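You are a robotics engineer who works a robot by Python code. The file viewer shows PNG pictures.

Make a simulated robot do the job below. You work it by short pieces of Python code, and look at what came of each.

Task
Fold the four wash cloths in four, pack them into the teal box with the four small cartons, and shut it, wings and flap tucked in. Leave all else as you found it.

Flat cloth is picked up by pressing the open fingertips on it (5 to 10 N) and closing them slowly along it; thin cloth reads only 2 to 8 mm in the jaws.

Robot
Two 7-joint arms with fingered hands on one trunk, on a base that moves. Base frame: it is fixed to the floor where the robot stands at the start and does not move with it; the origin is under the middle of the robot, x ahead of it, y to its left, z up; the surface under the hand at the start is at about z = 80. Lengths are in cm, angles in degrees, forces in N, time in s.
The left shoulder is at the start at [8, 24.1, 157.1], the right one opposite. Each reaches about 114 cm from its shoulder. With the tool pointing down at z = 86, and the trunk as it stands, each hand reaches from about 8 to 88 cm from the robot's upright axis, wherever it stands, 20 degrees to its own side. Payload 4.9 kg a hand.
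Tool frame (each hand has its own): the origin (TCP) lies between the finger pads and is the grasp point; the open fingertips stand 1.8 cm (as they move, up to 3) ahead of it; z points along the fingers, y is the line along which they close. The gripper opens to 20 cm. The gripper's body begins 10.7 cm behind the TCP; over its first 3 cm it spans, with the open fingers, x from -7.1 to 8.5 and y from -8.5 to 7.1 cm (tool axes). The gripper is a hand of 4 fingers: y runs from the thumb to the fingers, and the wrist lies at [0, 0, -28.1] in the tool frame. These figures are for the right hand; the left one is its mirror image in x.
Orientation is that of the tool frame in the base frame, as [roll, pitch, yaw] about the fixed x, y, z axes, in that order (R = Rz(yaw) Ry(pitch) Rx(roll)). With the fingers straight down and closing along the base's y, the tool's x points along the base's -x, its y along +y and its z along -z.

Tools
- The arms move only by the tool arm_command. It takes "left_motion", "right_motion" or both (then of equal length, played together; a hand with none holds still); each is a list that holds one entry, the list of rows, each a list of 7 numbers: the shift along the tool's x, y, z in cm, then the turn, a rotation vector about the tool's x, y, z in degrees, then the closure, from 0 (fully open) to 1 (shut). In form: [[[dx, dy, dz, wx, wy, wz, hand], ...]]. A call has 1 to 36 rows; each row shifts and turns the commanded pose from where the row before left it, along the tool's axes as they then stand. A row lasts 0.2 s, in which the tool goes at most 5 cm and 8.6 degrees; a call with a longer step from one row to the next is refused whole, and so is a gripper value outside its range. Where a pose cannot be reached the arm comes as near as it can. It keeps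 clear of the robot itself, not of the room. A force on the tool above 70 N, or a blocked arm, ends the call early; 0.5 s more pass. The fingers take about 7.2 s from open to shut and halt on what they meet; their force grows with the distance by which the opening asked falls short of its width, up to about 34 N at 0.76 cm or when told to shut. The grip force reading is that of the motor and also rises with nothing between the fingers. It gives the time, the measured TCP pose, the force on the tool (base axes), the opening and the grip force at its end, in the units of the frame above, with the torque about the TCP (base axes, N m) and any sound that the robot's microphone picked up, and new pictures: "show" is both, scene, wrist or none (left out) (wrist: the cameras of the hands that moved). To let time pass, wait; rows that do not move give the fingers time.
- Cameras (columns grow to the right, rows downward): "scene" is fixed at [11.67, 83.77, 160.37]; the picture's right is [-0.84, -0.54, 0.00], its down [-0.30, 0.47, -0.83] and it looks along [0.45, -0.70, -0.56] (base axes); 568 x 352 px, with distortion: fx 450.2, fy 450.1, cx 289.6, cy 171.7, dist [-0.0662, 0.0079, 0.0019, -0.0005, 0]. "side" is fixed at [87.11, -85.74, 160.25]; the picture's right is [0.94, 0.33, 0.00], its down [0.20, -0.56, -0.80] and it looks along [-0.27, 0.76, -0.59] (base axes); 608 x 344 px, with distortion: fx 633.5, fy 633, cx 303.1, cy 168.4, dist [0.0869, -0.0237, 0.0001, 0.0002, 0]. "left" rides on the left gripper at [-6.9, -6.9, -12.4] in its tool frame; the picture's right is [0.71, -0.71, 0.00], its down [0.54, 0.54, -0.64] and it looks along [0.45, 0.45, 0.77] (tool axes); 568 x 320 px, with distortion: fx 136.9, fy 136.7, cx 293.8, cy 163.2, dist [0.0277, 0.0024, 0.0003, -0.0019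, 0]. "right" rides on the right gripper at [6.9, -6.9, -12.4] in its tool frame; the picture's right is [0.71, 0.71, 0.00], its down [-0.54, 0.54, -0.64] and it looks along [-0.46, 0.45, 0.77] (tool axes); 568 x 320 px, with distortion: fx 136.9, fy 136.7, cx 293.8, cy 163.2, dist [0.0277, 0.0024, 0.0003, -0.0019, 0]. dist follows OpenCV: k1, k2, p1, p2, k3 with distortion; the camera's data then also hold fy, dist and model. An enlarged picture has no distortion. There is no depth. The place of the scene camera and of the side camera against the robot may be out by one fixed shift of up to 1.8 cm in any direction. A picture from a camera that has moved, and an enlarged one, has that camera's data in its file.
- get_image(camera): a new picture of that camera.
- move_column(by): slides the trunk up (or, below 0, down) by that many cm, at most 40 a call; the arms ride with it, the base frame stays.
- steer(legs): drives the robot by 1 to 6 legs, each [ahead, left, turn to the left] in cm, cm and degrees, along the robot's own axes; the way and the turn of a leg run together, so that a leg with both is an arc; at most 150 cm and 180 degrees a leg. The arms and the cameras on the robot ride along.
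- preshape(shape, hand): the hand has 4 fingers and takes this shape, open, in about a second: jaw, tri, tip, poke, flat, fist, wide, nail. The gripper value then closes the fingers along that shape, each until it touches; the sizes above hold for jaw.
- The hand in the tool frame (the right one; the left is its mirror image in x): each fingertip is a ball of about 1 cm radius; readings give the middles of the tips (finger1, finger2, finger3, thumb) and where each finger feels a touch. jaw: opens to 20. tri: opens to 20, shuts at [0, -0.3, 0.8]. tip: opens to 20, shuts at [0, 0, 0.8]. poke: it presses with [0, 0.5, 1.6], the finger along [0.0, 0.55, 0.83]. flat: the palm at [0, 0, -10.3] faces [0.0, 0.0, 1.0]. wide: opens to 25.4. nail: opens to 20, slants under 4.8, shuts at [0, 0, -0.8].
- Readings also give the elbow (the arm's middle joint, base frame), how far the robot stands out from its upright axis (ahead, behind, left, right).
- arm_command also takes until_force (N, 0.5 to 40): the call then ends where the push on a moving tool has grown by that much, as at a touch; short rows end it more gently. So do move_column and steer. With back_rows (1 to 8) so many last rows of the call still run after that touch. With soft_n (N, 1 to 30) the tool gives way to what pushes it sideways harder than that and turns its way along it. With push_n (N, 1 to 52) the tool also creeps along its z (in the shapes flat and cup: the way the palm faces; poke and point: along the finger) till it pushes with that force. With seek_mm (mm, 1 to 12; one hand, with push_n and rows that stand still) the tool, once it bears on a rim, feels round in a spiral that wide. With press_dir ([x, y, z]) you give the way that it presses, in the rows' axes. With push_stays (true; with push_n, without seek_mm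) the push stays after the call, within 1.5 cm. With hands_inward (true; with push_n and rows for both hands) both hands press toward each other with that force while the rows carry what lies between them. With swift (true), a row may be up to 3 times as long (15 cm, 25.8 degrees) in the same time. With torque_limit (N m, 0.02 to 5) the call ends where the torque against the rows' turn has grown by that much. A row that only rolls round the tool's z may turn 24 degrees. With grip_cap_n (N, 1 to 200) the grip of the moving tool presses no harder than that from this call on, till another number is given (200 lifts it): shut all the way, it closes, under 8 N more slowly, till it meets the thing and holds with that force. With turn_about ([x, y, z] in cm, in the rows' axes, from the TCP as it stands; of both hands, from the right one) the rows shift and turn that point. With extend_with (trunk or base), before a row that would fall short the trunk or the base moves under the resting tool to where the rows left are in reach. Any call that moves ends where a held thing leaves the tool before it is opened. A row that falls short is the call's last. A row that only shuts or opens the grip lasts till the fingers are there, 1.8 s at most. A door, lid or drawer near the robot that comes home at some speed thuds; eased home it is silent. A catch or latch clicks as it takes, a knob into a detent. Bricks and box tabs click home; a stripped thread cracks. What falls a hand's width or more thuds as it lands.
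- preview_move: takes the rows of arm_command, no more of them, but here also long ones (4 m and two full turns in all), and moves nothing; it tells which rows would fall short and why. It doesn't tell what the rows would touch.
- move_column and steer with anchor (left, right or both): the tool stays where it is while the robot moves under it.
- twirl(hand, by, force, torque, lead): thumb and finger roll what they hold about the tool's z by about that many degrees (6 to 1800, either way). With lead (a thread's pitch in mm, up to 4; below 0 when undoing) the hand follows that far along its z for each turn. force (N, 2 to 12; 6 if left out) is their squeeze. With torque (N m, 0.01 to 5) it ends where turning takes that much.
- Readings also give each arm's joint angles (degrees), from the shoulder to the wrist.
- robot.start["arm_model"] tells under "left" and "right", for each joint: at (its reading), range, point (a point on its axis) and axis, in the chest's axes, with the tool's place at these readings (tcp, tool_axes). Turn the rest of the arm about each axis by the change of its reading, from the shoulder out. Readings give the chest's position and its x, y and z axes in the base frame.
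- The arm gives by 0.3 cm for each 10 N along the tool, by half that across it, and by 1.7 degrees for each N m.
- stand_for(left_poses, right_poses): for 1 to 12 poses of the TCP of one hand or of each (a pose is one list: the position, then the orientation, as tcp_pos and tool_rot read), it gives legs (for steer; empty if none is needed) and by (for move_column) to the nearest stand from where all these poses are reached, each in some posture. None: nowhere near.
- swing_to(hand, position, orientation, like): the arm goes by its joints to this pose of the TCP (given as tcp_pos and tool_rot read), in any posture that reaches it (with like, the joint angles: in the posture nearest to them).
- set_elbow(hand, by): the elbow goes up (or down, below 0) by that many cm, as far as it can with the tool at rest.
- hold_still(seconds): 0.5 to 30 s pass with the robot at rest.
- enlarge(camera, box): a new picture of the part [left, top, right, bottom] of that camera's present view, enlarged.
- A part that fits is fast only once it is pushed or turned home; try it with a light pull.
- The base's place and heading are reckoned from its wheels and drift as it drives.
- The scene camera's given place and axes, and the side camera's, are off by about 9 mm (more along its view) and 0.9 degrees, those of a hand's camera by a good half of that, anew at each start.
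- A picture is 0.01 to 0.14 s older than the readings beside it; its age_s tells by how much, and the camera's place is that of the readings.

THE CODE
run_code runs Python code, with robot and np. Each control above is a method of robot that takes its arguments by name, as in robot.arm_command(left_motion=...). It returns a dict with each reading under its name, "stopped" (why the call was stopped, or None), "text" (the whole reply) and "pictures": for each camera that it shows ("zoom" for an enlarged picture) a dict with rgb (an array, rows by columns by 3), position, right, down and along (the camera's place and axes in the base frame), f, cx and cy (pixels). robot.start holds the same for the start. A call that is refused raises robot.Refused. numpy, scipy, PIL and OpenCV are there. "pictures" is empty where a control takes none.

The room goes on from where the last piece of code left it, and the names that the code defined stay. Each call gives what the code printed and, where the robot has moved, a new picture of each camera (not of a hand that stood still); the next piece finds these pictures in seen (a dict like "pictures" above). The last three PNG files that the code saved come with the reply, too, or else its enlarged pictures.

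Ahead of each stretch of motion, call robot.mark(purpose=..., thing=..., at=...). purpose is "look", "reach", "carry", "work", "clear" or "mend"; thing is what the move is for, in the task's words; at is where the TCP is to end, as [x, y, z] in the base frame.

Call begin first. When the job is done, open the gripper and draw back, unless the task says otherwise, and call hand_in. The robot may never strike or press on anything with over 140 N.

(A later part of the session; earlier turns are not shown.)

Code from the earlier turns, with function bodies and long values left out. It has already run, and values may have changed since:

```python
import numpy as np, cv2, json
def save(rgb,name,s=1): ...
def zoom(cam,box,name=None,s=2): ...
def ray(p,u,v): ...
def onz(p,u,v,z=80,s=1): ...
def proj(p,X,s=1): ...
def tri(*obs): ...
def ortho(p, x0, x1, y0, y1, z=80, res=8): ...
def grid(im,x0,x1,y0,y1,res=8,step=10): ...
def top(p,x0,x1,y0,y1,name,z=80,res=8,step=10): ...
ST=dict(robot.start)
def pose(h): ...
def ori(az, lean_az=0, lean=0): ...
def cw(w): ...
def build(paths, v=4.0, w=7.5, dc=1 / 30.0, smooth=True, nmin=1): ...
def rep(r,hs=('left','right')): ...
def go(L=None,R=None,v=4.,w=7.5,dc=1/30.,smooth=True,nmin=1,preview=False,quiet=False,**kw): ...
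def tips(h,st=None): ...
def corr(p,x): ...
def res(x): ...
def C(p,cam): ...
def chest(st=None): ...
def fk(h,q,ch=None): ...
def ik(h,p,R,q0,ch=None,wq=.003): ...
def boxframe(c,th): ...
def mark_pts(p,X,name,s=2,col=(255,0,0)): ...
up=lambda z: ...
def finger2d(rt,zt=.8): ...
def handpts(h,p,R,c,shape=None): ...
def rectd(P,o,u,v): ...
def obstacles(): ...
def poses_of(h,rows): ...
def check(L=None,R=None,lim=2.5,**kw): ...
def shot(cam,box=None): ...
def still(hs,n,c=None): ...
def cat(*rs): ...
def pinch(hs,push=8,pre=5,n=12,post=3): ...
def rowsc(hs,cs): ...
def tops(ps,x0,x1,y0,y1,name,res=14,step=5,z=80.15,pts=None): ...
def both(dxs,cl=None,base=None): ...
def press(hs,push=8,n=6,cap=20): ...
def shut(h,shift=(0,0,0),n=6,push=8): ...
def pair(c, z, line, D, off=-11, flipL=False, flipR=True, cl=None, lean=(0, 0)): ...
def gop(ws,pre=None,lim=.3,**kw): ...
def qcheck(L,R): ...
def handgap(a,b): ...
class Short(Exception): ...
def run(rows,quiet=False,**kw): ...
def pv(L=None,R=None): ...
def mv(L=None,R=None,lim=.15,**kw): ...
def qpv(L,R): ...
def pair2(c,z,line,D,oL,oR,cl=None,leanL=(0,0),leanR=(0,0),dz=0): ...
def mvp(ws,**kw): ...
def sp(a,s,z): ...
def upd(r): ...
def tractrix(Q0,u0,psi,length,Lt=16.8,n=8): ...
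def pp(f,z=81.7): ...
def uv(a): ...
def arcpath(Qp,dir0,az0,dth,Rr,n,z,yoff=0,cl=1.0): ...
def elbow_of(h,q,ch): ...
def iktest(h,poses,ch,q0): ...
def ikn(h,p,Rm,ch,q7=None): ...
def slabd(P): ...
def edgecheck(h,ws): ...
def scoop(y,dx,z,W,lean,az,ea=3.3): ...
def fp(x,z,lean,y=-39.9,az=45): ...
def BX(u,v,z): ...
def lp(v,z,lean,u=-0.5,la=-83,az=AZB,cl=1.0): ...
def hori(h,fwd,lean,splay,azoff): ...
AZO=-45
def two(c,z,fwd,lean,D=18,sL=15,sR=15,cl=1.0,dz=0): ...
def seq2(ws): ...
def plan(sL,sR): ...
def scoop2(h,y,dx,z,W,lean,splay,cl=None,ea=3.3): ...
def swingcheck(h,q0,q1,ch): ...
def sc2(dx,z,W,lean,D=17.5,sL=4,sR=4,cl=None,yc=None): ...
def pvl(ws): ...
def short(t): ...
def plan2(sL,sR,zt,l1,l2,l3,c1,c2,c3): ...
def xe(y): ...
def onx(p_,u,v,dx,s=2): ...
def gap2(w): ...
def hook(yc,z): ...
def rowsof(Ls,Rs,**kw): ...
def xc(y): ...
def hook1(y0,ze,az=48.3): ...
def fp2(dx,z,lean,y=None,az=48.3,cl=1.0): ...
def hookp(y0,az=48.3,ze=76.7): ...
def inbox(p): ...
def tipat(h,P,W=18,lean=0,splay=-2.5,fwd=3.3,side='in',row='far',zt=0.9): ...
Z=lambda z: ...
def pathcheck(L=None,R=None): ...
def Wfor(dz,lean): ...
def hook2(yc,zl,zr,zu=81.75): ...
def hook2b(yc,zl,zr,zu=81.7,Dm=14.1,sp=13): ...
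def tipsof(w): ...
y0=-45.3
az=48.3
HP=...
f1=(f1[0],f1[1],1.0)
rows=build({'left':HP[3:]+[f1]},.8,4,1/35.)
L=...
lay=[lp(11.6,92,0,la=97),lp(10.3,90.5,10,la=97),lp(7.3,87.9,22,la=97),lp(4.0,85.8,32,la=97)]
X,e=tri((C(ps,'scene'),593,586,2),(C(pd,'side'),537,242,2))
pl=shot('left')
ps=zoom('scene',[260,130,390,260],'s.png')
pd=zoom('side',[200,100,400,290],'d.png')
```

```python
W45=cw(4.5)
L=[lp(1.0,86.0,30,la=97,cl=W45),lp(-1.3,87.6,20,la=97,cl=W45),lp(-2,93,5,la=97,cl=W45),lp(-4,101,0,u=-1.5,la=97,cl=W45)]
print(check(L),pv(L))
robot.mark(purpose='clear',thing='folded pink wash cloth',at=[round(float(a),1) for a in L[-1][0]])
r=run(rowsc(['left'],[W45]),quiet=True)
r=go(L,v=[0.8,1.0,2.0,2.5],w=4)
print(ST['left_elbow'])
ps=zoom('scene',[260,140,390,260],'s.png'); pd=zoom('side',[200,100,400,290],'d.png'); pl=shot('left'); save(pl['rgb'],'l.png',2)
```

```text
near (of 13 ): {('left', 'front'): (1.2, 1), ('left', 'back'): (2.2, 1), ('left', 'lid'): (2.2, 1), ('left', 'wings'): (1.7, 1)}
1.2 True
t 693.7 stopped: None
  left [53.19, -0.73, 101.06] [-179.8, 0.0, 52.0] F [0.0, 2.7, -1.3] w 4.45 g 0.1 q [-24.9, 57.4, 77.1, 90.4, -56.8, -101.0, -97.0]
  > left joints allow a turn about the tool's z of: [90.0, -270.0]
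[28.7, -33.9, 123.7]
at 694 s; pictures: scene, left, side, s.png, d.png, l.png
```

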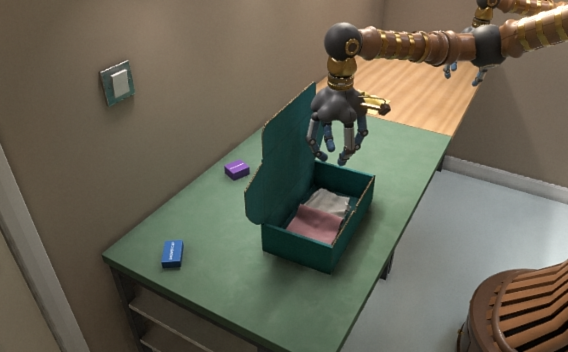

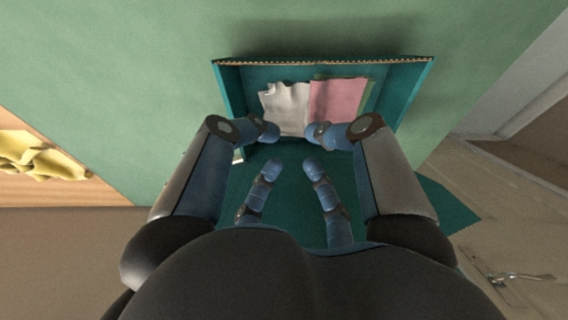

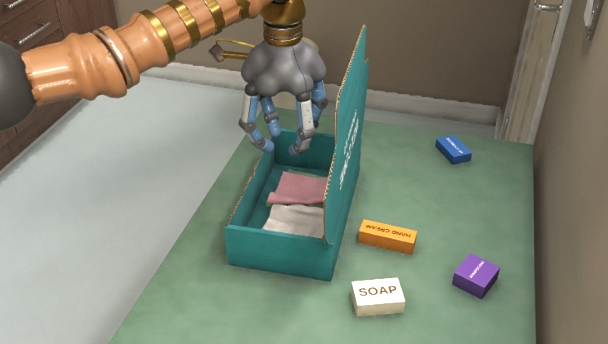

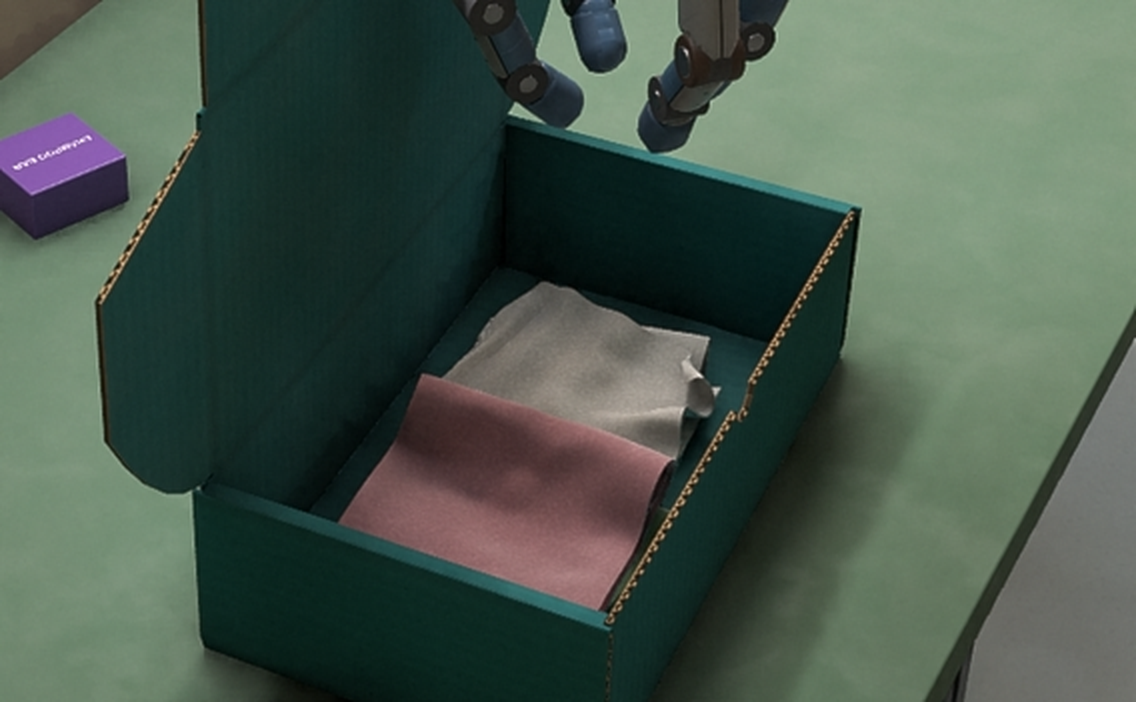

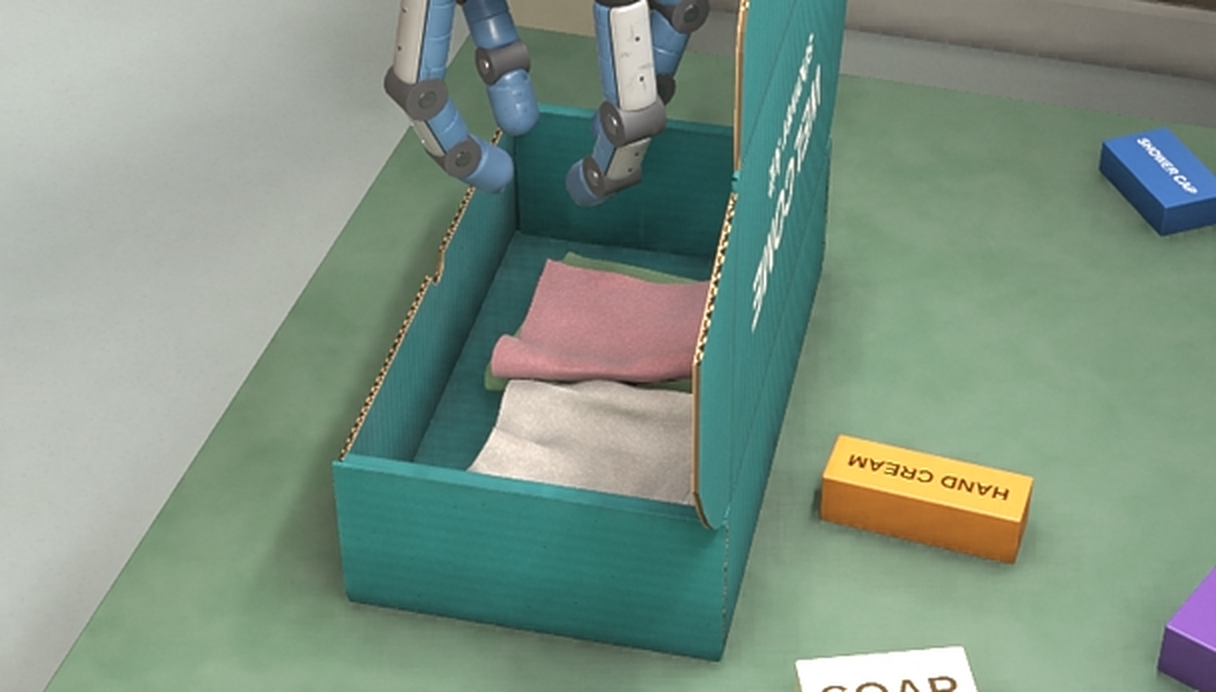

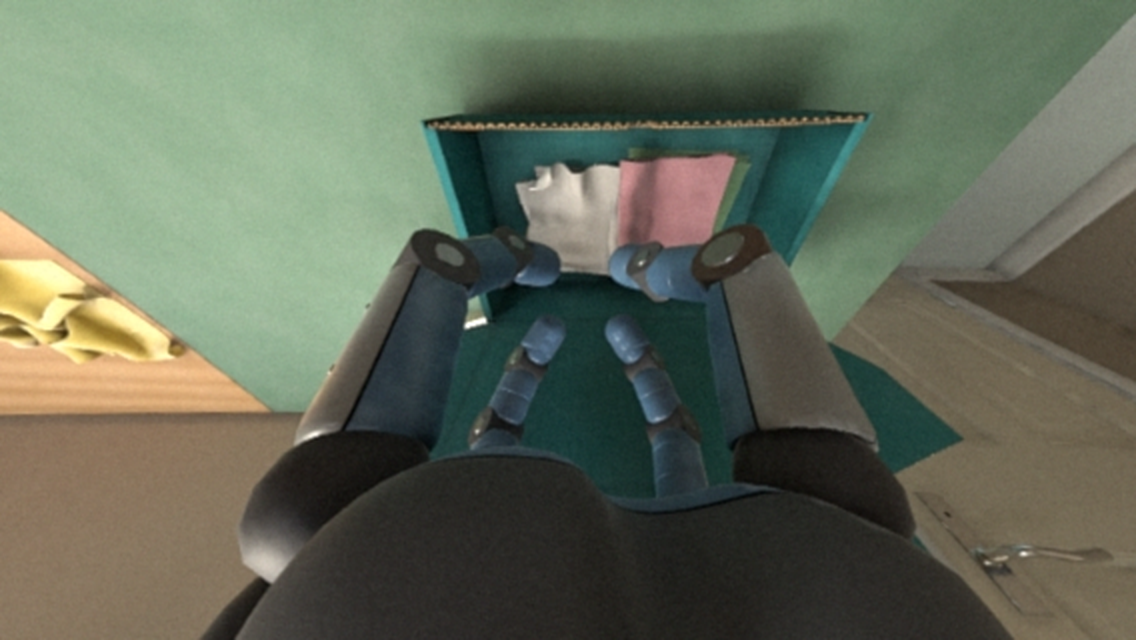

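```python
ps=zoom('scene',[330,80,400,124],'s.png'); pr=zoom('right',[290,170,360,215],'r.png'); prf=shot('right')
tops([C(ps,'scene'),prf,pl],62,92,-86,-56,'t.png',res=14)
```

```text
at 694 s; pictures: s.png, r.png, t.png
```

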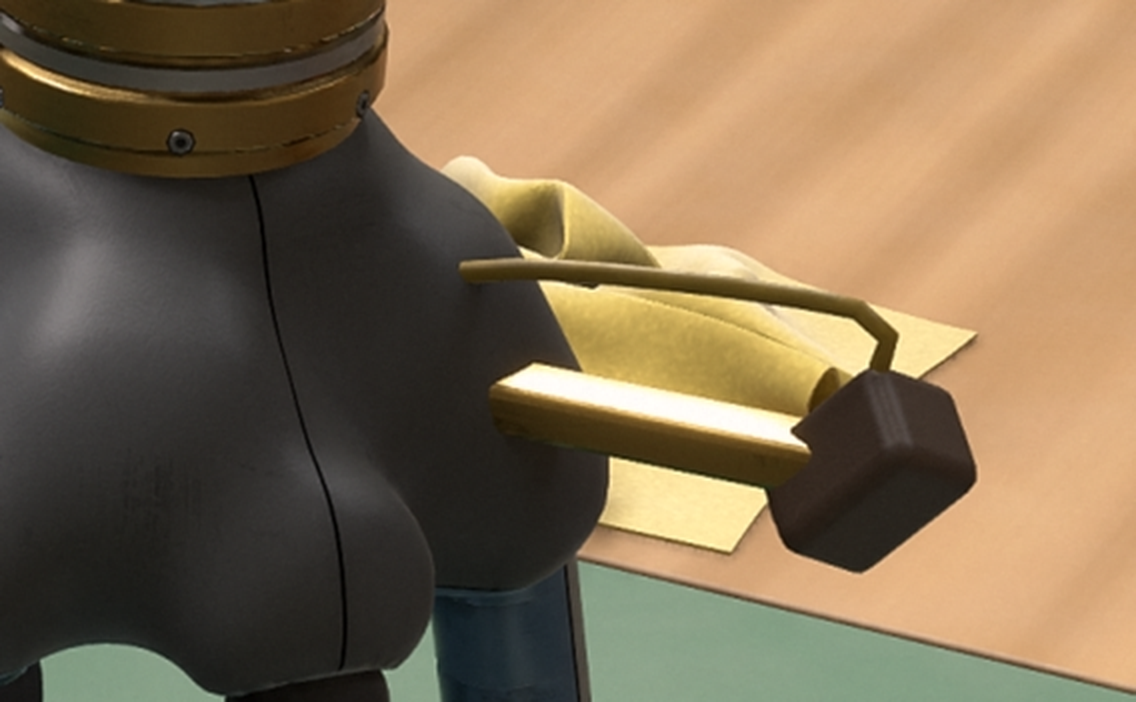

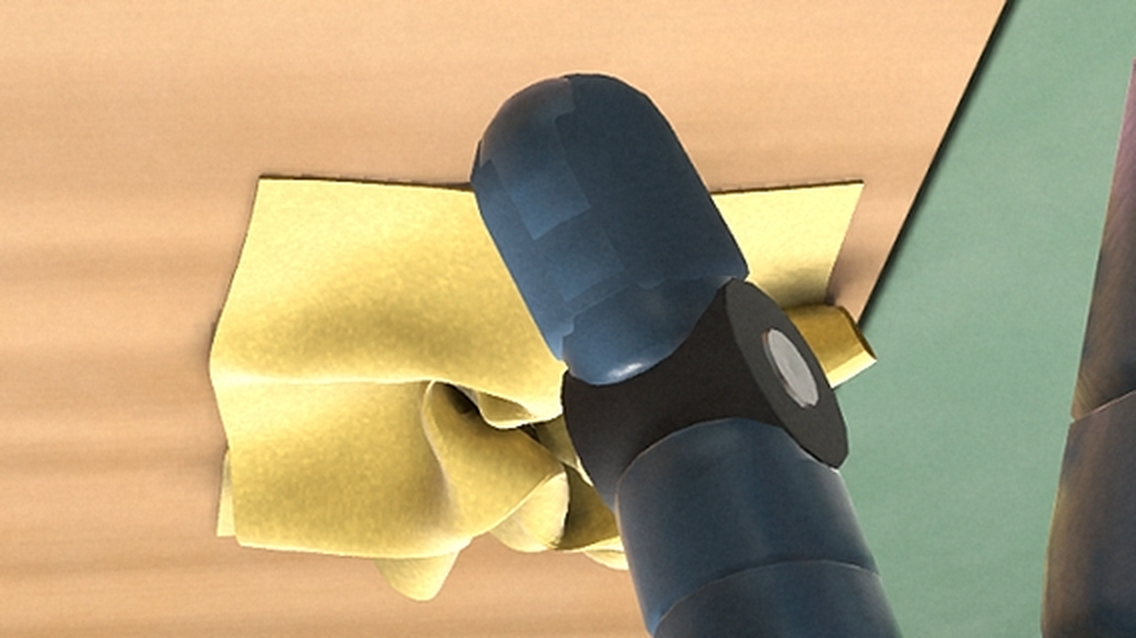

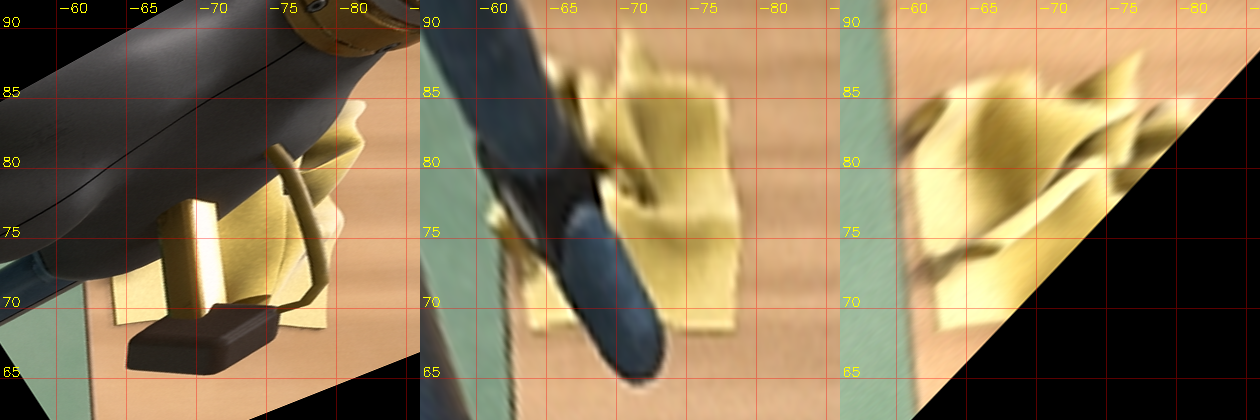

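```python
PL=np.array([70.9,-65.9,0]); PR=np.array([70.9,-76.1,0])
kw=dict(lean=-2)
L=[(np.array([52,-28,101.]),hori('left',3.3,0,0,AZO),cw(10)),tipat('left',PL+Z(92),W=16,**kw),tipat('left',PL+Z(81),**kw),tipat('left',[64,-59,81],**kw),tipat('left',[39,-58,81],**kw)]
R=[(np.array([50,-84,96.]),hori('right',3.3,3,0,AZO),cw(14)),tipat('right',PR+Z(92),W=17,**kw),tipat('right',PR+Z(81),**kw),tipat('right',[64,-79,81],**kw),tipat('right',[40,-78.3,81],**kw)]
print(pvl(list(zip(L,R)))); print([gap2(w) for w in zip(L,R)])
print(ST['chest position'],ST['right_joint angles'],ST['right_elbow'])
```

```text
left hand would fall short: row 3 (row 3: the arm is stretched; short by 11.0 cm and 0.0 degrees; another posture of the arm reaches the last pose; with extend_with the robot looks for a place from which the rows are in reach)
right hand would fall short: row 1, 2, 3, 4, 5 (row 1: joint 1 at its end (1 is at the shoulder); short by 3.6 cm and 2.0 degrees; another posture of the arm reaches the last pose; with extend_with the robot looks for a place from which the rows are in reach)
left fingertips at the last pose, as now bent (base frame): [[29.7, -54.0, 81.7], [34.2, -53.7, 81.5], [33.9, -49.2, 81.7], [29.3, -49.4, 81.9]]
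right fingertips at the last pose, as now bent (base frame): [[28.2, -81.1, 81.6], [38.0, -80.5, 81.3], [38.6, -90.4, 81.7], [28.7, -90.9, 82.1]]
[40.5, 6.5, 6.8, 16.6, 17.0]
[-14.91, -46.23, 146.97] [-100.5, -53.1, 85.3, 112.2, 54.0, -93.6, -16.9] [3.5, -104.2, 119.9]
at 694 s; pictures: scene, side
```

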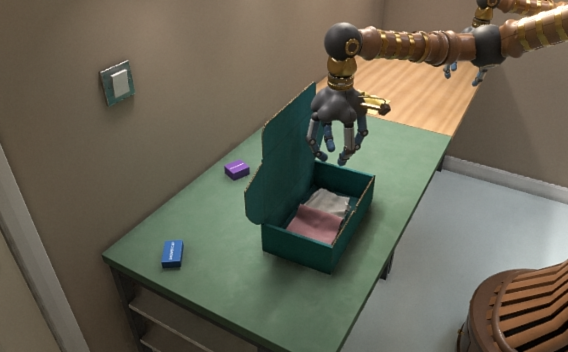

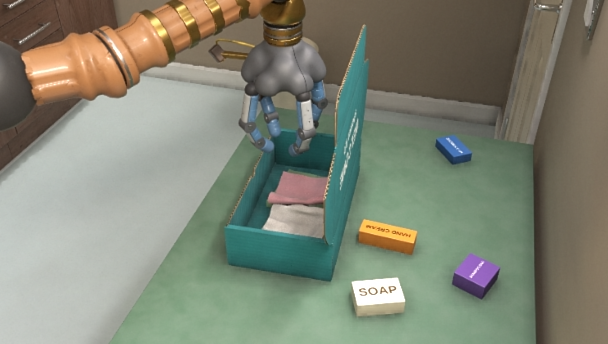

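```python
ch0=chest(); print(ch0)
for dz in (0,-8,-12,-16,-20):
    ch=(ch0[0]+np.array([0,0,dz]),ch0[1])
    for h,P in (('left',PL),('right',PR)):
        w=tipat(h,P+Z(81),**kw); q,e,el=ikn(h,w[0],w[1],ch); print(dz,h,np.round(q),round(float(e),2),np.round(el))
def sp(w): return [*map(float,w[0]),*map(float,w[1].as_euler('xyz',degrees=True))]
print(robot.stand_for(left_poses=[sp(L[2]),sp(L[4])],right_poses=[sp(R[2]),sp(R[4])]))
```

```text
(array([-14.91, -46.23, 146.97]), array([[ 1.  , -0.01,  0.  ],
       [ 0.01,  1.  , -0.  ],
       [-0.  ,  0.  ,  1.  ]]))
0 left [-28.  60.  -5.  11.   3. -71. -13.] 2.46 [ 28. -41. 128.]
0 right [ 14.  41.  -8.  47.   3. -90. -55.] 0.0 [ 24. -77. 116.]
-8 left [-28.  65.  -3.  11.   2. -79. -13.] 0.27 [ 30. -42. 124.]
-8 right [   8.   41.    4.   59.   -6. -101.  -60.] 0.0 [ 25. -75. 108.]
-12 left [-20.  63. -40.  27.  35. -88.  -5.] 0.01 [ 30. -38. 118.]
-12 right [   8.   41.    3.   63.   -5. -106.  -60.] 0.0 [ 25. -75. 104.]
-16 left [-16.  63. -44.  35.  38. -93.  -2.] 0.01 [ 31. -36. 114.]
-16 right [   9.   42.    2.   67.   -5. -111.  -60.] 0.0 [ 26. -75. 101.]
-20 left [-14.  65. -46.  40.  40. -98.   0.] 0.01 [ 32. -35. 110.]
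-20 right [   9.   44.    1.   70.   -4. -115.  -60.] 0.0 [ 26. -75.  98.]
{'stopped': None, 'text': 'legs: [[22.5, -7.5, 0.0]]\nby: 0.0', 'legs': [[22.5, -7.5, 0.0]], 'by': 0.0, 'pictures': {}}
at 694 s; pictures: scene, side
```

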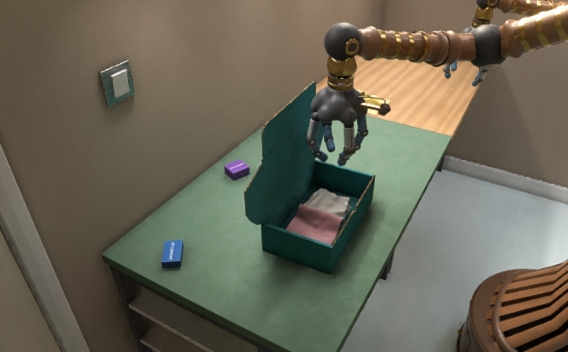

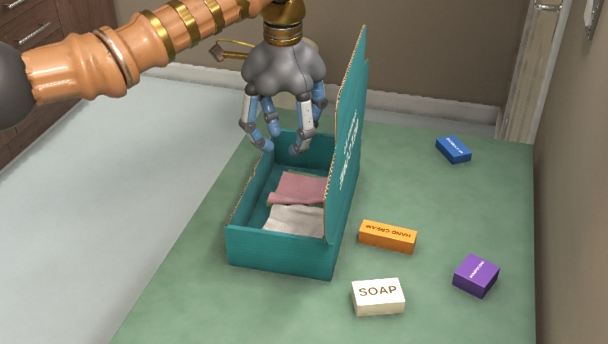

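```python
tL=tipat('left',PL+np.array([-2,1,97]),**kw); tR=tipat('right',PR+np.array([-2,-2,97]),**kw)
for h,t,q1 in (('left',tL,[-16,58,-44,50,38,-98,-2]),('right',tR,[-25,20,25,70,-5,-100,-40])):
    out=ik(h,np.array(t[0]),t[1],np.array(q1,float),ch0); qe=np.array(out[0]); q0=np.array(ST[h+'_joint angles'])
    print(h,np.round(qe),out[1])
    for s in np.linspace(0,1,7):
        q=q0+s*(qe-q0); f=fk(h,q,ch0); print('  ',np.round(f[0],1),np.round(f[1].as_matrix()[:,2],2) if hasattr(f[1],'as_matrix') else np.round(f[1][:,2],2),np.round(elbow_of(h,q,ch0)))
print(robot.start['arm_model']['left'])
```

```text
left [-13.  59. -44.  46.  36. -98.   1.] 0.00010842996031402717
   [ 52.7  -0.7 101.3] [ 0.  0. -1.] [ 29. -34. 124.]
   [ 67.8  -8.7 111.6] [ 0.26  0.03 -0.96] [ 30. -34. 125.]
   [ 76.5 -22.3 119.2] [ 0.4  -0.03 -0.91] [ 30. -33. 126.]
   [ 78.5 -37.5 121.1] [ 0.41 -0.11 -0.9 ] [ 31. -33. 127.]
   [ 75.3 -50.3 117.1] [ 0.31 -0.14 -0.94] [ 31. -34. 127.]
   [ 68.9 -57.5 108.6] [ 0.15 -0.09 -0.98] [ 31. -33. 127.]
   [ 61.5 -58.3  98.5] [-0.04  0.04 -1.  ] [ 30. -33. 126.]
right [   1.   41.   18.   71.  -16. -111.  -69.] 0.0008540506856516234
   [ 42.7 -83.9  96.4] [ 0.09  0.06 -0.99] [   3. -104.  120.]
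   [ 31.8 -85.1  81.6] [-0.09  0.09 -0.99] [ -6. -97. 111.]
   [ 25.5 -77.7  72.6] [-0.21  0.18 -0.96] [-10. -85. 105.]
   [ 28.1 -68.3  70.3] [-0.24  0.25 -0.94] [ -6. -74. 102.]
   [ 38.7 -64.2  74.3] [-0.2   0.26 -0.95] [  3. -67. 103.]
   [ 52.3 -69.7  84. ] [-0.11  0.16 -0.98] [ 15. -66. 108.]
   [ 62.3 -85.5  98.5] [-0.03 -0.05 -1.  ] [ 25. -72. 116.]
{'at': [-9.82, 21.19, 18.33, 95.67, -7.17, -115.52, 79.58], 'range': [[-107.0, 107.0], [-66.0, 124.0], [-147.0, 147.0], [2.0, 147.0], [-164.0, 164.0], [-115.0, 115.0], [-172.0, 172.0]], 'point': [[7.27, 24.21, 11.06], [7.32, 24.21, 0.03], [12.15, 23.37, -12.46], [27.26, 22.08, -40.16], [40.8, 24.06, -38.07], [65.61, 28.68, -25.8], [65.67, 28.67, -32.8]], 'axis': [[-0.0043, 0.0007, 1.0], [-0.1706, -0.9853, 0.0], [-0.3602, 0.0623, 0.9308], [0.1266, -0.9853, 0.115], [-0.8841, -0.1646, -0.4373], [0.1817, -0.9834, 0.0028], [-0.0076, 0.0014, 1.0]], 'slides': [False, False, False, False, False, False, False], 'tcp': [65.83, 28.64, -53.87], 'tool_axes': [[-1.0, -0.0009, -0.0076], [-0.0009, 1.0, -0.0014], [0.0076, -0.0014, -1.0]]}
at 694 s; pictures: none, as the robot has not moved
```

```python
robot.mark(purpose='reach',thing='yellow wash cloth, near corners',at=[63.4,-59.3,82.1])
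r=robot.set_elbow(hand='left',by=-30); upd(r); rep(r); print(ST['left_elbow'])
r=robot.set_elbow(hand='right',by=-12); upd(r); rep(r); print(ST['right_elbow'])
L=[(np.array([52,-28,101.]),hori('left',3.3,0,0,AZO),cw(10)),tipat('left',PL+Z(95),W=18,**kw)]
R=[(np.array([50,-84,96.]),hori('right',3.3,3,0,AZO),cw(14)),tipat('right',PR+Z(95),W=18,**kw)]
print(pvl(list(zip(L,R))))
```

```text
t 695.1 stopped: None
  left [53.18, -0.69, 101.02] [-179.8, 0.1, 52.0] F [1.2, 3.1, 0.1] w 4.45 g 0.1 q [-14.0, 40.8, 49.9, 90.4, -33.5, -115.2, -82.2]
  right [43.09, -84.0, 96.08] [174.4, 1.4, 138.5] F [0.1, -0.4, 0.6] w 11.97 g 0.1 q [-100.5, -53.1, 85.3, 112.1, 54.1, -93.6, -17.0]
  > left hand out of reach, approached as far as the arm can: row 1
[23.4, -26.1, 114.9]
t 696.9 stopped: None
  left [53.23, -0.71, 100.99] [179.9, 0.1, 52.0] F [1.5, 3.6, -0.3] w 4.45 g 0.1 q [-14.1, 40.8, 50.1, 90.5, -33.4, -115.1, -82.3]
  right [43.1, -83.97, 96.06] [174.2, 1.2, 138.6] F [1.1, 0.6, 0.3] w 11.97 g 0.2 q [-105.6, -27.0, 109.7, 112.0, 32.0, -112.9, -38.3]
[2.4, -89.7, 107.8]
right hand would fall short: row 1, 2 (row 1: joint 1 at its end (1 is at the shoulder); short by 3.8 cm and 2.0 degrees; another posture of the arm reaches the last pose; with extend_with the robot looks for a place from which the rows are in reach)
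left fingertips at the last pose, as now bent (base frame): [[61.5, -61.7, 95.6], [66.0, -61.4, 95.4], [65.7, -56.9, 95.6], [61.1, -57.1, 95.8]]
right fingertips at the last pose, as now bent (base frame): [[59.1, -79.0, 95.7], [68.9, -78.4, 95.3], [69.5, -88.3, 95.7], [59.6, -88.8, 96.2]]
at 697 s; pictures: scene, side
```

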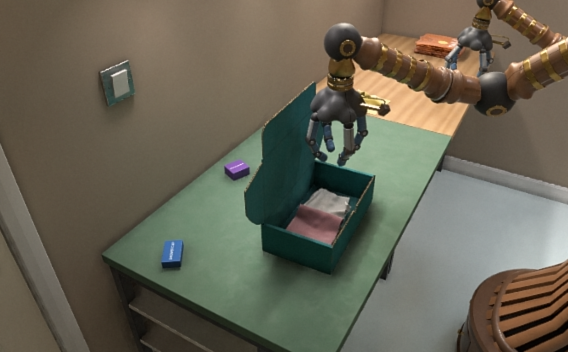

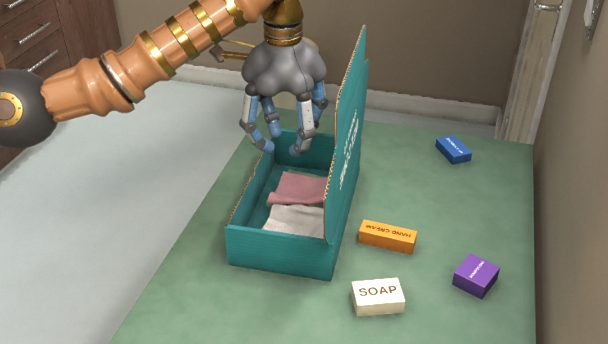

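```python
tR=tipat('right',PR+np.array([-0.5,-1.0,96.5]),**kw)
out=ik('right',np.array(tR[0]),tR[1],np.array([35,50,-40,65,35,-100,-25.]),chest()); print(np.round(out[0]),out[1],np.round(elbow_of('right',out[0],chest())))
try:
    r=robot.swing_to(hand='right',position=sp(tR)[:3],orientation=sp(tR)[3:],like=[float(a) for a in out[0]]); upd(r); rep(r); print(ST['right_elbow'],ST['chest position'])
except robot.Refused as e: print('refused',e)
```

```text
[  35.   50.  -48.   67.   34. -105.  -39.] 0.0002783274433729729 [ 24. -88. 120.]
t 707.5 stopped: None
  left [53.23, -0.72, 101.02] [179.9, 0.1, 52.0] F [0.7, 2.6, -0.3] w 4.45 g 0.1 q [-14.1, 40.8, 50.2, 90.8, -33.3, -115.3, -82.4]
  right [63.85, -84.51, 97.97] [-177.1, 0.2, 138.4] F [0.6, 0.2, -0.4] w 11.97 g 0.1 q [35.8, 48.8, -47.4, 69.3, 32.7, -106.0, -38.9]
[23.4, -88.1, 119.7] [-14.78, -46.13, 146.98]
at 707 s; pictures: scene, right, side
```

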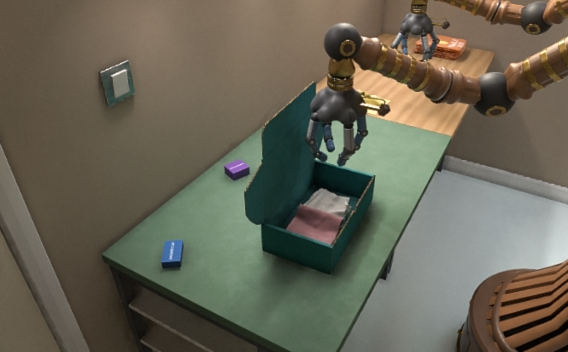

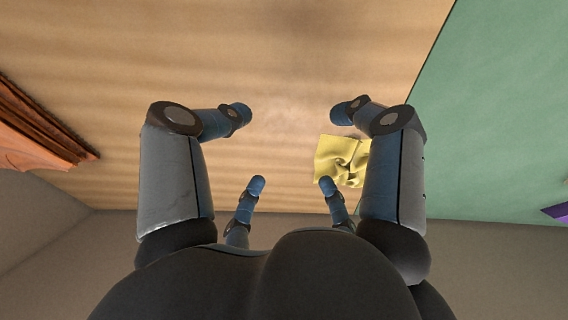

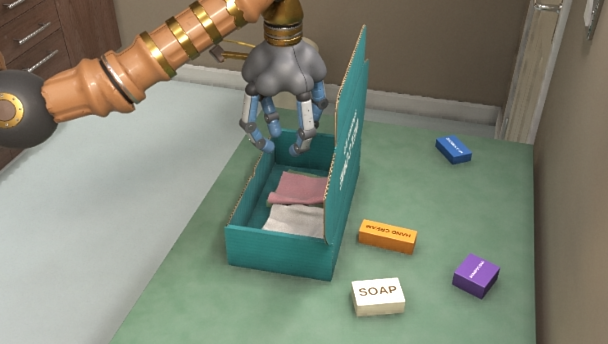

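```python
L=[(np.array([51,-26,100.5]),hori('left',5,0,0,AZO),cw(10)),tipat('left',PL+Z(95),W=18,**kw)]
R=[(pose('right')[0],pose('right')[1],cw(14)),tipat('right',PR+Z(95),W=18,**kw)]
a=check(L,R); t=pvl(list(zip(L,R))); print(short(t))
if a>1.5 and 'every row' in t:
    r=go(L,R,v=3.2); print(ST['left_elbow'],ST['right_elbow'],ST['chest position'])
    pl=shot('left'); pr=shot('right')
    tops([pl,pr],60,92,-86,-56,'t.png',res=18,pts=[PL,PR])
```

```text
near (of 32 ): {}
every row is in reach
t 712.7 stopped: None
  left [63.76, -59.38, 96.34] [-176.6, -0.5, 48.3] F [0.3, 2.0, -0.4] w 17.92 g 0.1 q [-45.2, 69.0, 72.6, 34.9, -66.1, -84.6, -30.1]
  right [64.21, -83.56, 96.36] [-176.7, 0.2, 138.4] F [1.0, -0.4, 0.4] w 17.95 g 0.1 q [34.4, 48.5, -47.8, 67.6, 32.1, -104.4, -38.3]
  > left joints allow a turn about the tool's z of: [140.0, -200.0]
  > right joints allow a turn about the tool's z of: [240.0, -150.0]
[25.0, -48.8, 132.2] [23.7, -87.2, 119.5] [-14.72, -46.41, 147.05]
at 713 s; pictures: scene, right, left, side, t.png
```

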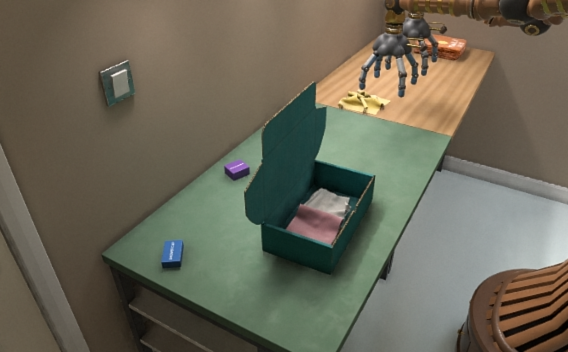

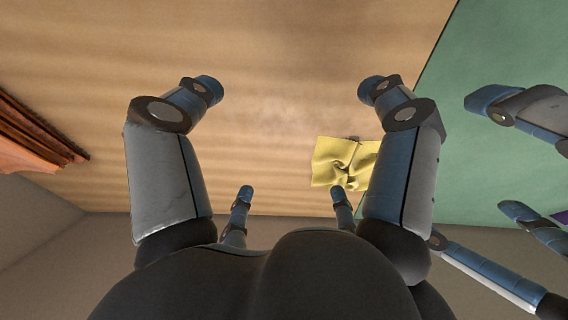

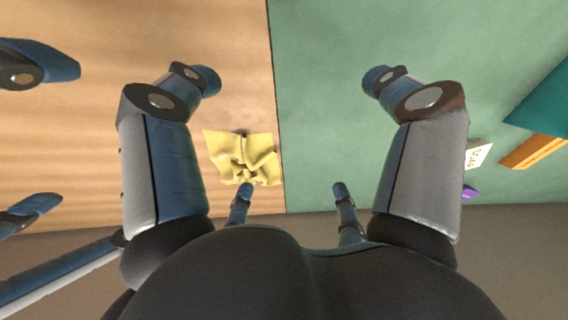

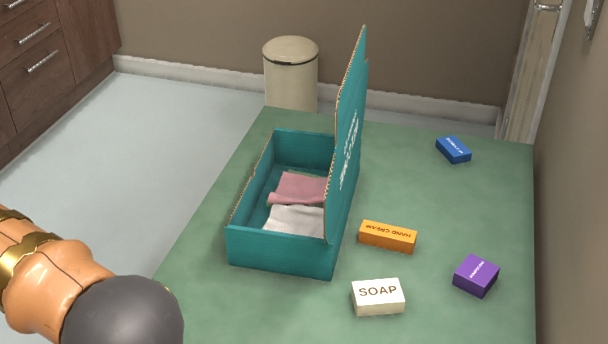

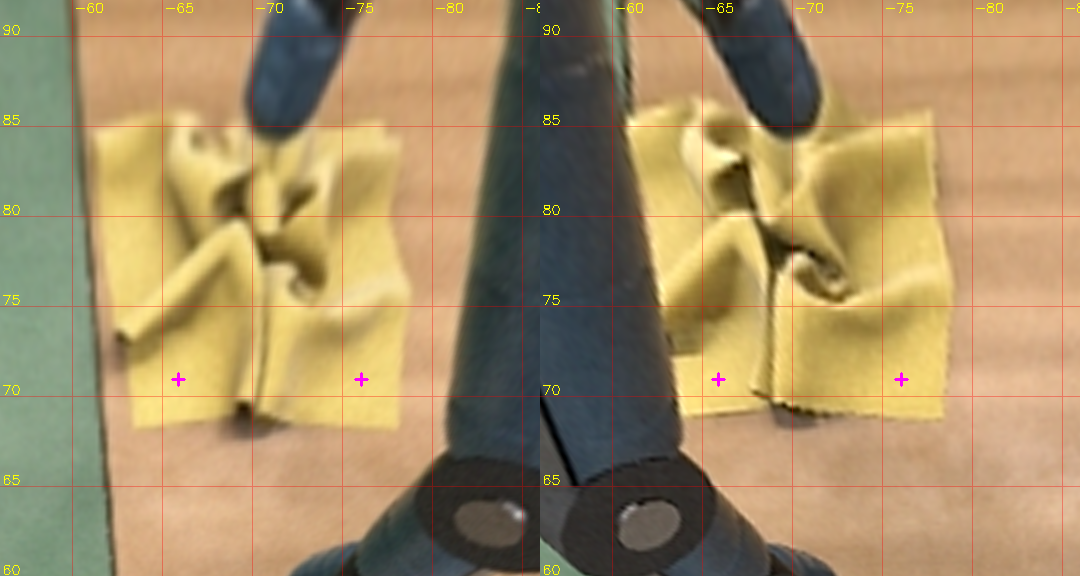

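```python
r=robot.set_elbow(hand='left',by=-25); upd(r); rep(r,('left',)); print(ST['left_elbow'])
```

```text
t 714.9 stopped: None
  left [63.66, -59.34, 96.27] [-176.5, -0.6, 48.3] F [1.7, 1.0, 0.4] w 17.95 g 0.0 q [-34.6, 58.7, 19.6, 35.2, -18.4, -95.1, -18.9]
  > left hand out of reach, approached as far as the arm can: row 1
[26.4, -43.3, 127.1]
at 715 s; pictures: scene, side
```

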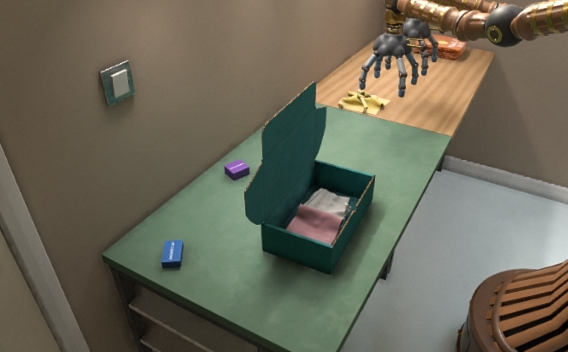

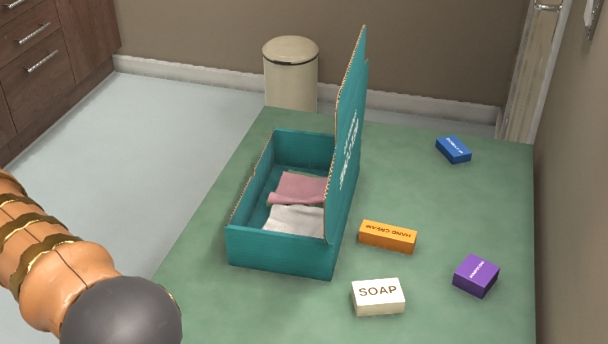

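```python
tL=tipat('left',PL+Z(95),W=18,**kw)
out=ik('left',np.array(tL[0]),tL[1],np.array([-18,60,-40,35,36,-90,-3.]),chest()); qe=np.array(out[0]); q0=np.array(ST['left_joint angles']); print(np.round(qe),out[1])
for s in np.linspace(0,1,5):
    f=fk('left',q0+s*(qe-q0),chest()); print(np.round(f[0],1),np.round(f[2][3],1))
```

```text
[-18.  62. -41.  33.  35. -92.  -3.] 0.00015828839161355032
[ 63.1 -59.3  96.6] [ 26.5 -43.5 127. ]
[ 64.7 -60.7  98.6] [ 27.8 -42.  127.8]
[ 65.1 -61.4  99.3] [ 28.9 -40.5 128.4]
[ 64.6 -61.   98.5] [ 29.9 -38.7 128.7]
[ 63.5 -59.3  96.5] [ 30.7 -36.8 128.8]
at 715 s; pictures: none, as the robot has not moved
```

```python
try:
    r=robot.swing_to(hand='left',position=sp(tL)[:3],orientation=sp(tL)[3:],like=[float(a) for a in qe]); upd(r); rep(r,('left',)); print(ST['left_elbow'])
except robot.Refused as e: print('refused',e)
print(np.round(tips('left'),1),np.round(tips('right'),1))
r=robot.move_column(by=-12); upd(r); rep(r); print(ST['chest position'])
print(np.round(tips('left'),1),np.round(tips('right'),1))
pl=shot('left'); pr=shot('right')
tops([pl,pr],60,84,-86,-56,'t.png',res=18,pts=[PL,PR])
```

```text
t 717.9 stopped: None
  left [63.51, -59.29, 96.37] [-176.8, -0.4, 48.1] F [1.3, 1.2, 0.7] w 17.95 g 0.0 q [-17.1, 60.4, -39.1, 37.2, 32.6, -93.7, -2.9]
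[30.3, -36.0, 127.7]
[[ 56.8 -66.8  95.5]
 [ 70.9 -66.   95.1]
 [ 70.1 -51.8  95.7]
 [ 56.1 -52.6  96.1]] [[ 56.7 -77.   95.5]
 [ 70.7 -76.3  95.1]
 [ 71.6 -90.2  95.6]
 [ 57.5 -91.   96.2]]
t 719.9 stopped: None
  left [63.52, -59.25, 84.48] [-176.8, -0.4, 48.1] F [1.3, 1.7, 0.9] w 17.95 g 0.0 q [-17.2, 60.7, -39.1, 36.8, 32.7, -93.6, -3.0]
  right [64.16, -83.51, 84.49] [-176.7, 0.3, 138.4] F [0.4, -0.5, 0.5] w 17.95 g 0.1 q [34.8, 48.9, -48.7, 67.7, 33.0, -104.3, -37.9]
[-14.8, -46.32, 135.0]
[[ 56.9 -66.7  83.6]
 [ 70.9 -65.9  83.2]
 [ 70.1 -51.8  83.8]
 [ 56.1 -52.5  84.3]] [[ 56.7 -76.9  83.6]
 [ 70.6 -76.2  83.2]
 [ 71.6 -90.1  83.7]
 [ 57.5 -91.   84.4]]
at 720 s; pictures: scene, right, left, side, t.png
```

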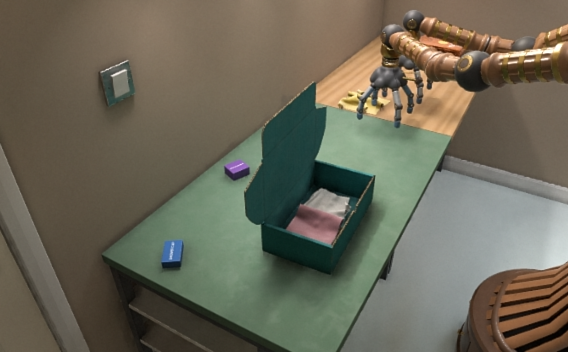

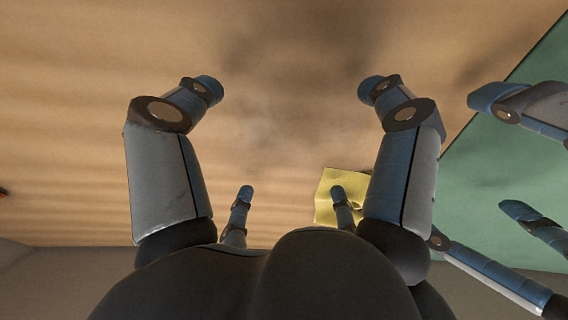

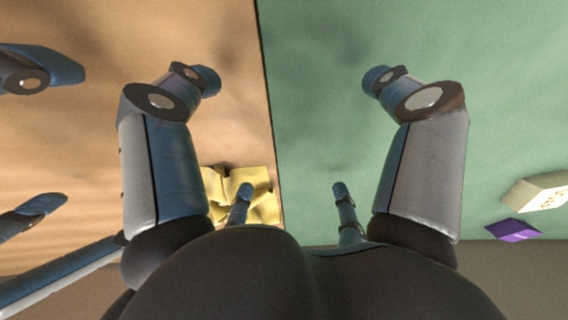

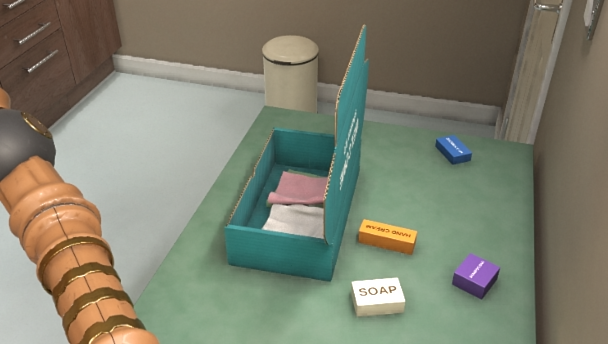

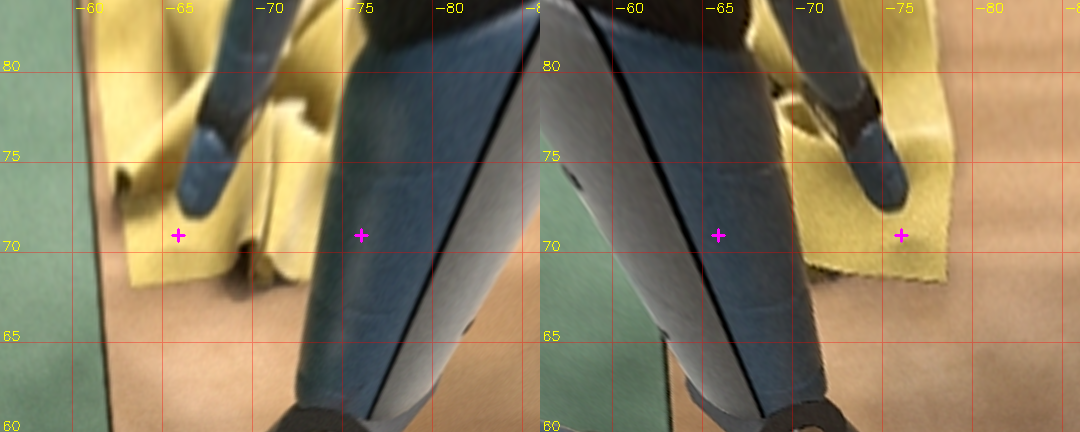

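```python
robot.mark(purpose='work',thing='yellow wash cloth: pull it flat and toward the table edge',at=[38,-51.5,82.0])
r=go([tipat('left',[70.8,-65.8,80.7],**kw)],[tipat('right',[70.9,-76.2,80.65],**kw)],v=0.6)
print(np.round(tips('left'),2)); print(np.round(tips('right'),2))
L=[tipat('left',[68.5,-63.5,80.7],**kw),tipat('left',[63,-59.2,80.7],**kw),tipat('left',[55,-58.3,80.7],**kw),tipat('left',[44,-58.0,80.7],lean=-1.5)]
R=[tipat('right',[69,-77,80.65],**kw),tipat('right',[63.8,-78.2,80.65],**kw),tipat('right',[56.1,-78.1,80.65],**kw),tipat('right',[45.2,-77.8,80.65],lean=-1.5)]
print(short(pvl(list(zip(L,R)))))
```

```text
t 721.6 stopped: None
  left [63.42, -59.35, 82.31] [-177.4, -0.4, 48.6] F [-1.4, 2.9, 4.1] w 17.92 g 0.0 q [-17.9, 60.1, -38.9, 34.4, 32.4, -90.5, -3.2]
  right [64.38, -83.7, 82.2] [-177.5, 0.3, 138.3] F [-0.1, -0.5, 5.2] w 17.99 g 0.0 q [34.5, 48.1, -48.6, 65.3, 32.5, -101.2, -39.0]
  > right_touch: [-, [0.16, 10.45, 1.75], -, -]
  > left joints allow a turn about the tool's z of: [170.0, -180.0]
  > right joints allow a turn about the tool's z of: [230.0, -140.0]
[[ 56.83 -66.88  81.47]
 [ 70.9  -65.96  81.1 ]
 [ 69.96 -51.85  81.63]
 [ 55.92 -52.7   81.98]]
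[[ 56.91 -77.07  81.3 ]
 [ 70.88 -76.38  81.04]
 [ 71.81 -90.32  81.41]
 [ 57.71 -91.16  81.93]]
every row is in reach
at 722 s; pictures: scene, right, left, side
```

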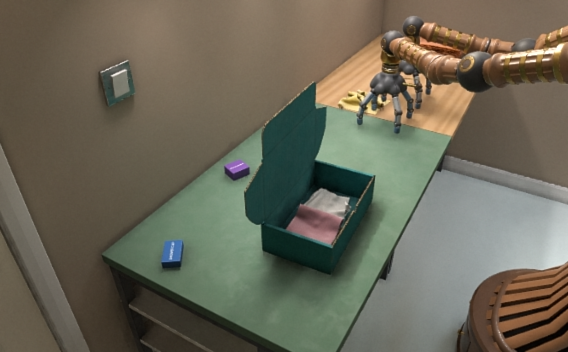

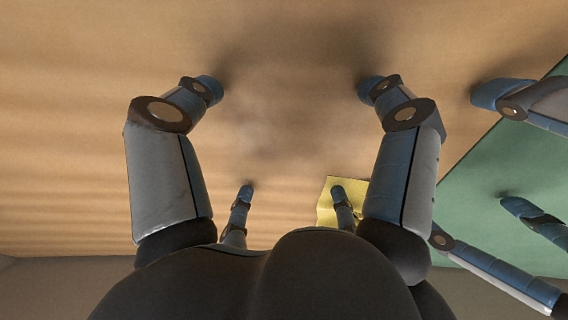

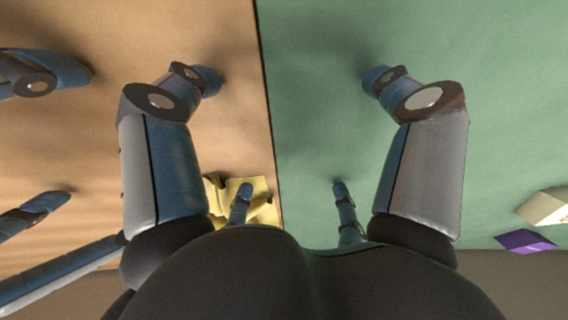

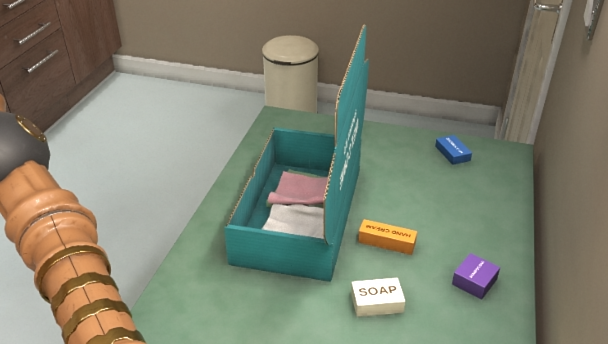

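```python
r=go(L[:3],R[:3],v=[0.7,0.9,1.1])
print(np.round(tips('left'),2)); print(np.round(tips('right'),2)); print(ST['left_elbow'],ST['right_elbow'])
pl=shot('left'); pr=shot('right'); ps=zoom('scene',[335,80,435,150],'s.png')
tops([pl,pr],48,84,-86,-52,'t.png',res=16)
```

```text
t 726.3 stopped: None
  left [47.61, -51.46, 82.36] [-177.0, -0.2, 48.3] F [2.4, 1.1, 5.0] w 17.99 g 0.1 q [1.0, 34.2, -45.1, 86.8, 25.1, -113.2, 5.8]
  right [49.48, -85.46, 82.28] [-177.1, 0.8, 138.0] F [2.7, -0.7, 5.8] w 18.02 g 0.1 q [54.1, 31.3, -55.5, 96.3, 24.9, -114.2, -40.0]
  > right_touch: [-, [0.45, 10.62, 1.84], -, -]
  > left joints allow a turn about the tool's z of: [200.0, -170.0]
  > right joints allow a turn about the tool's z of: [210.0, -160.0]
[[ 40.97 -58.95  81.55]
 [ 55.05 -58.11  81.08]
 [ 54.19 -43.99  81.65]
 [ 40.2  -44.83  82.11]]
[[ 42.05 -78.8   81.29]
 [ 56.15 -78.11  80.96]
 [ 56.88 -92.13  81.58]
 [ 42.77 -92.88  82.08]]
[19.9, -24.1, 99.7] [10.4, -88.3, 98.1]
at 726 s; pictures: scene, right, left, side, s.png, t.png
```

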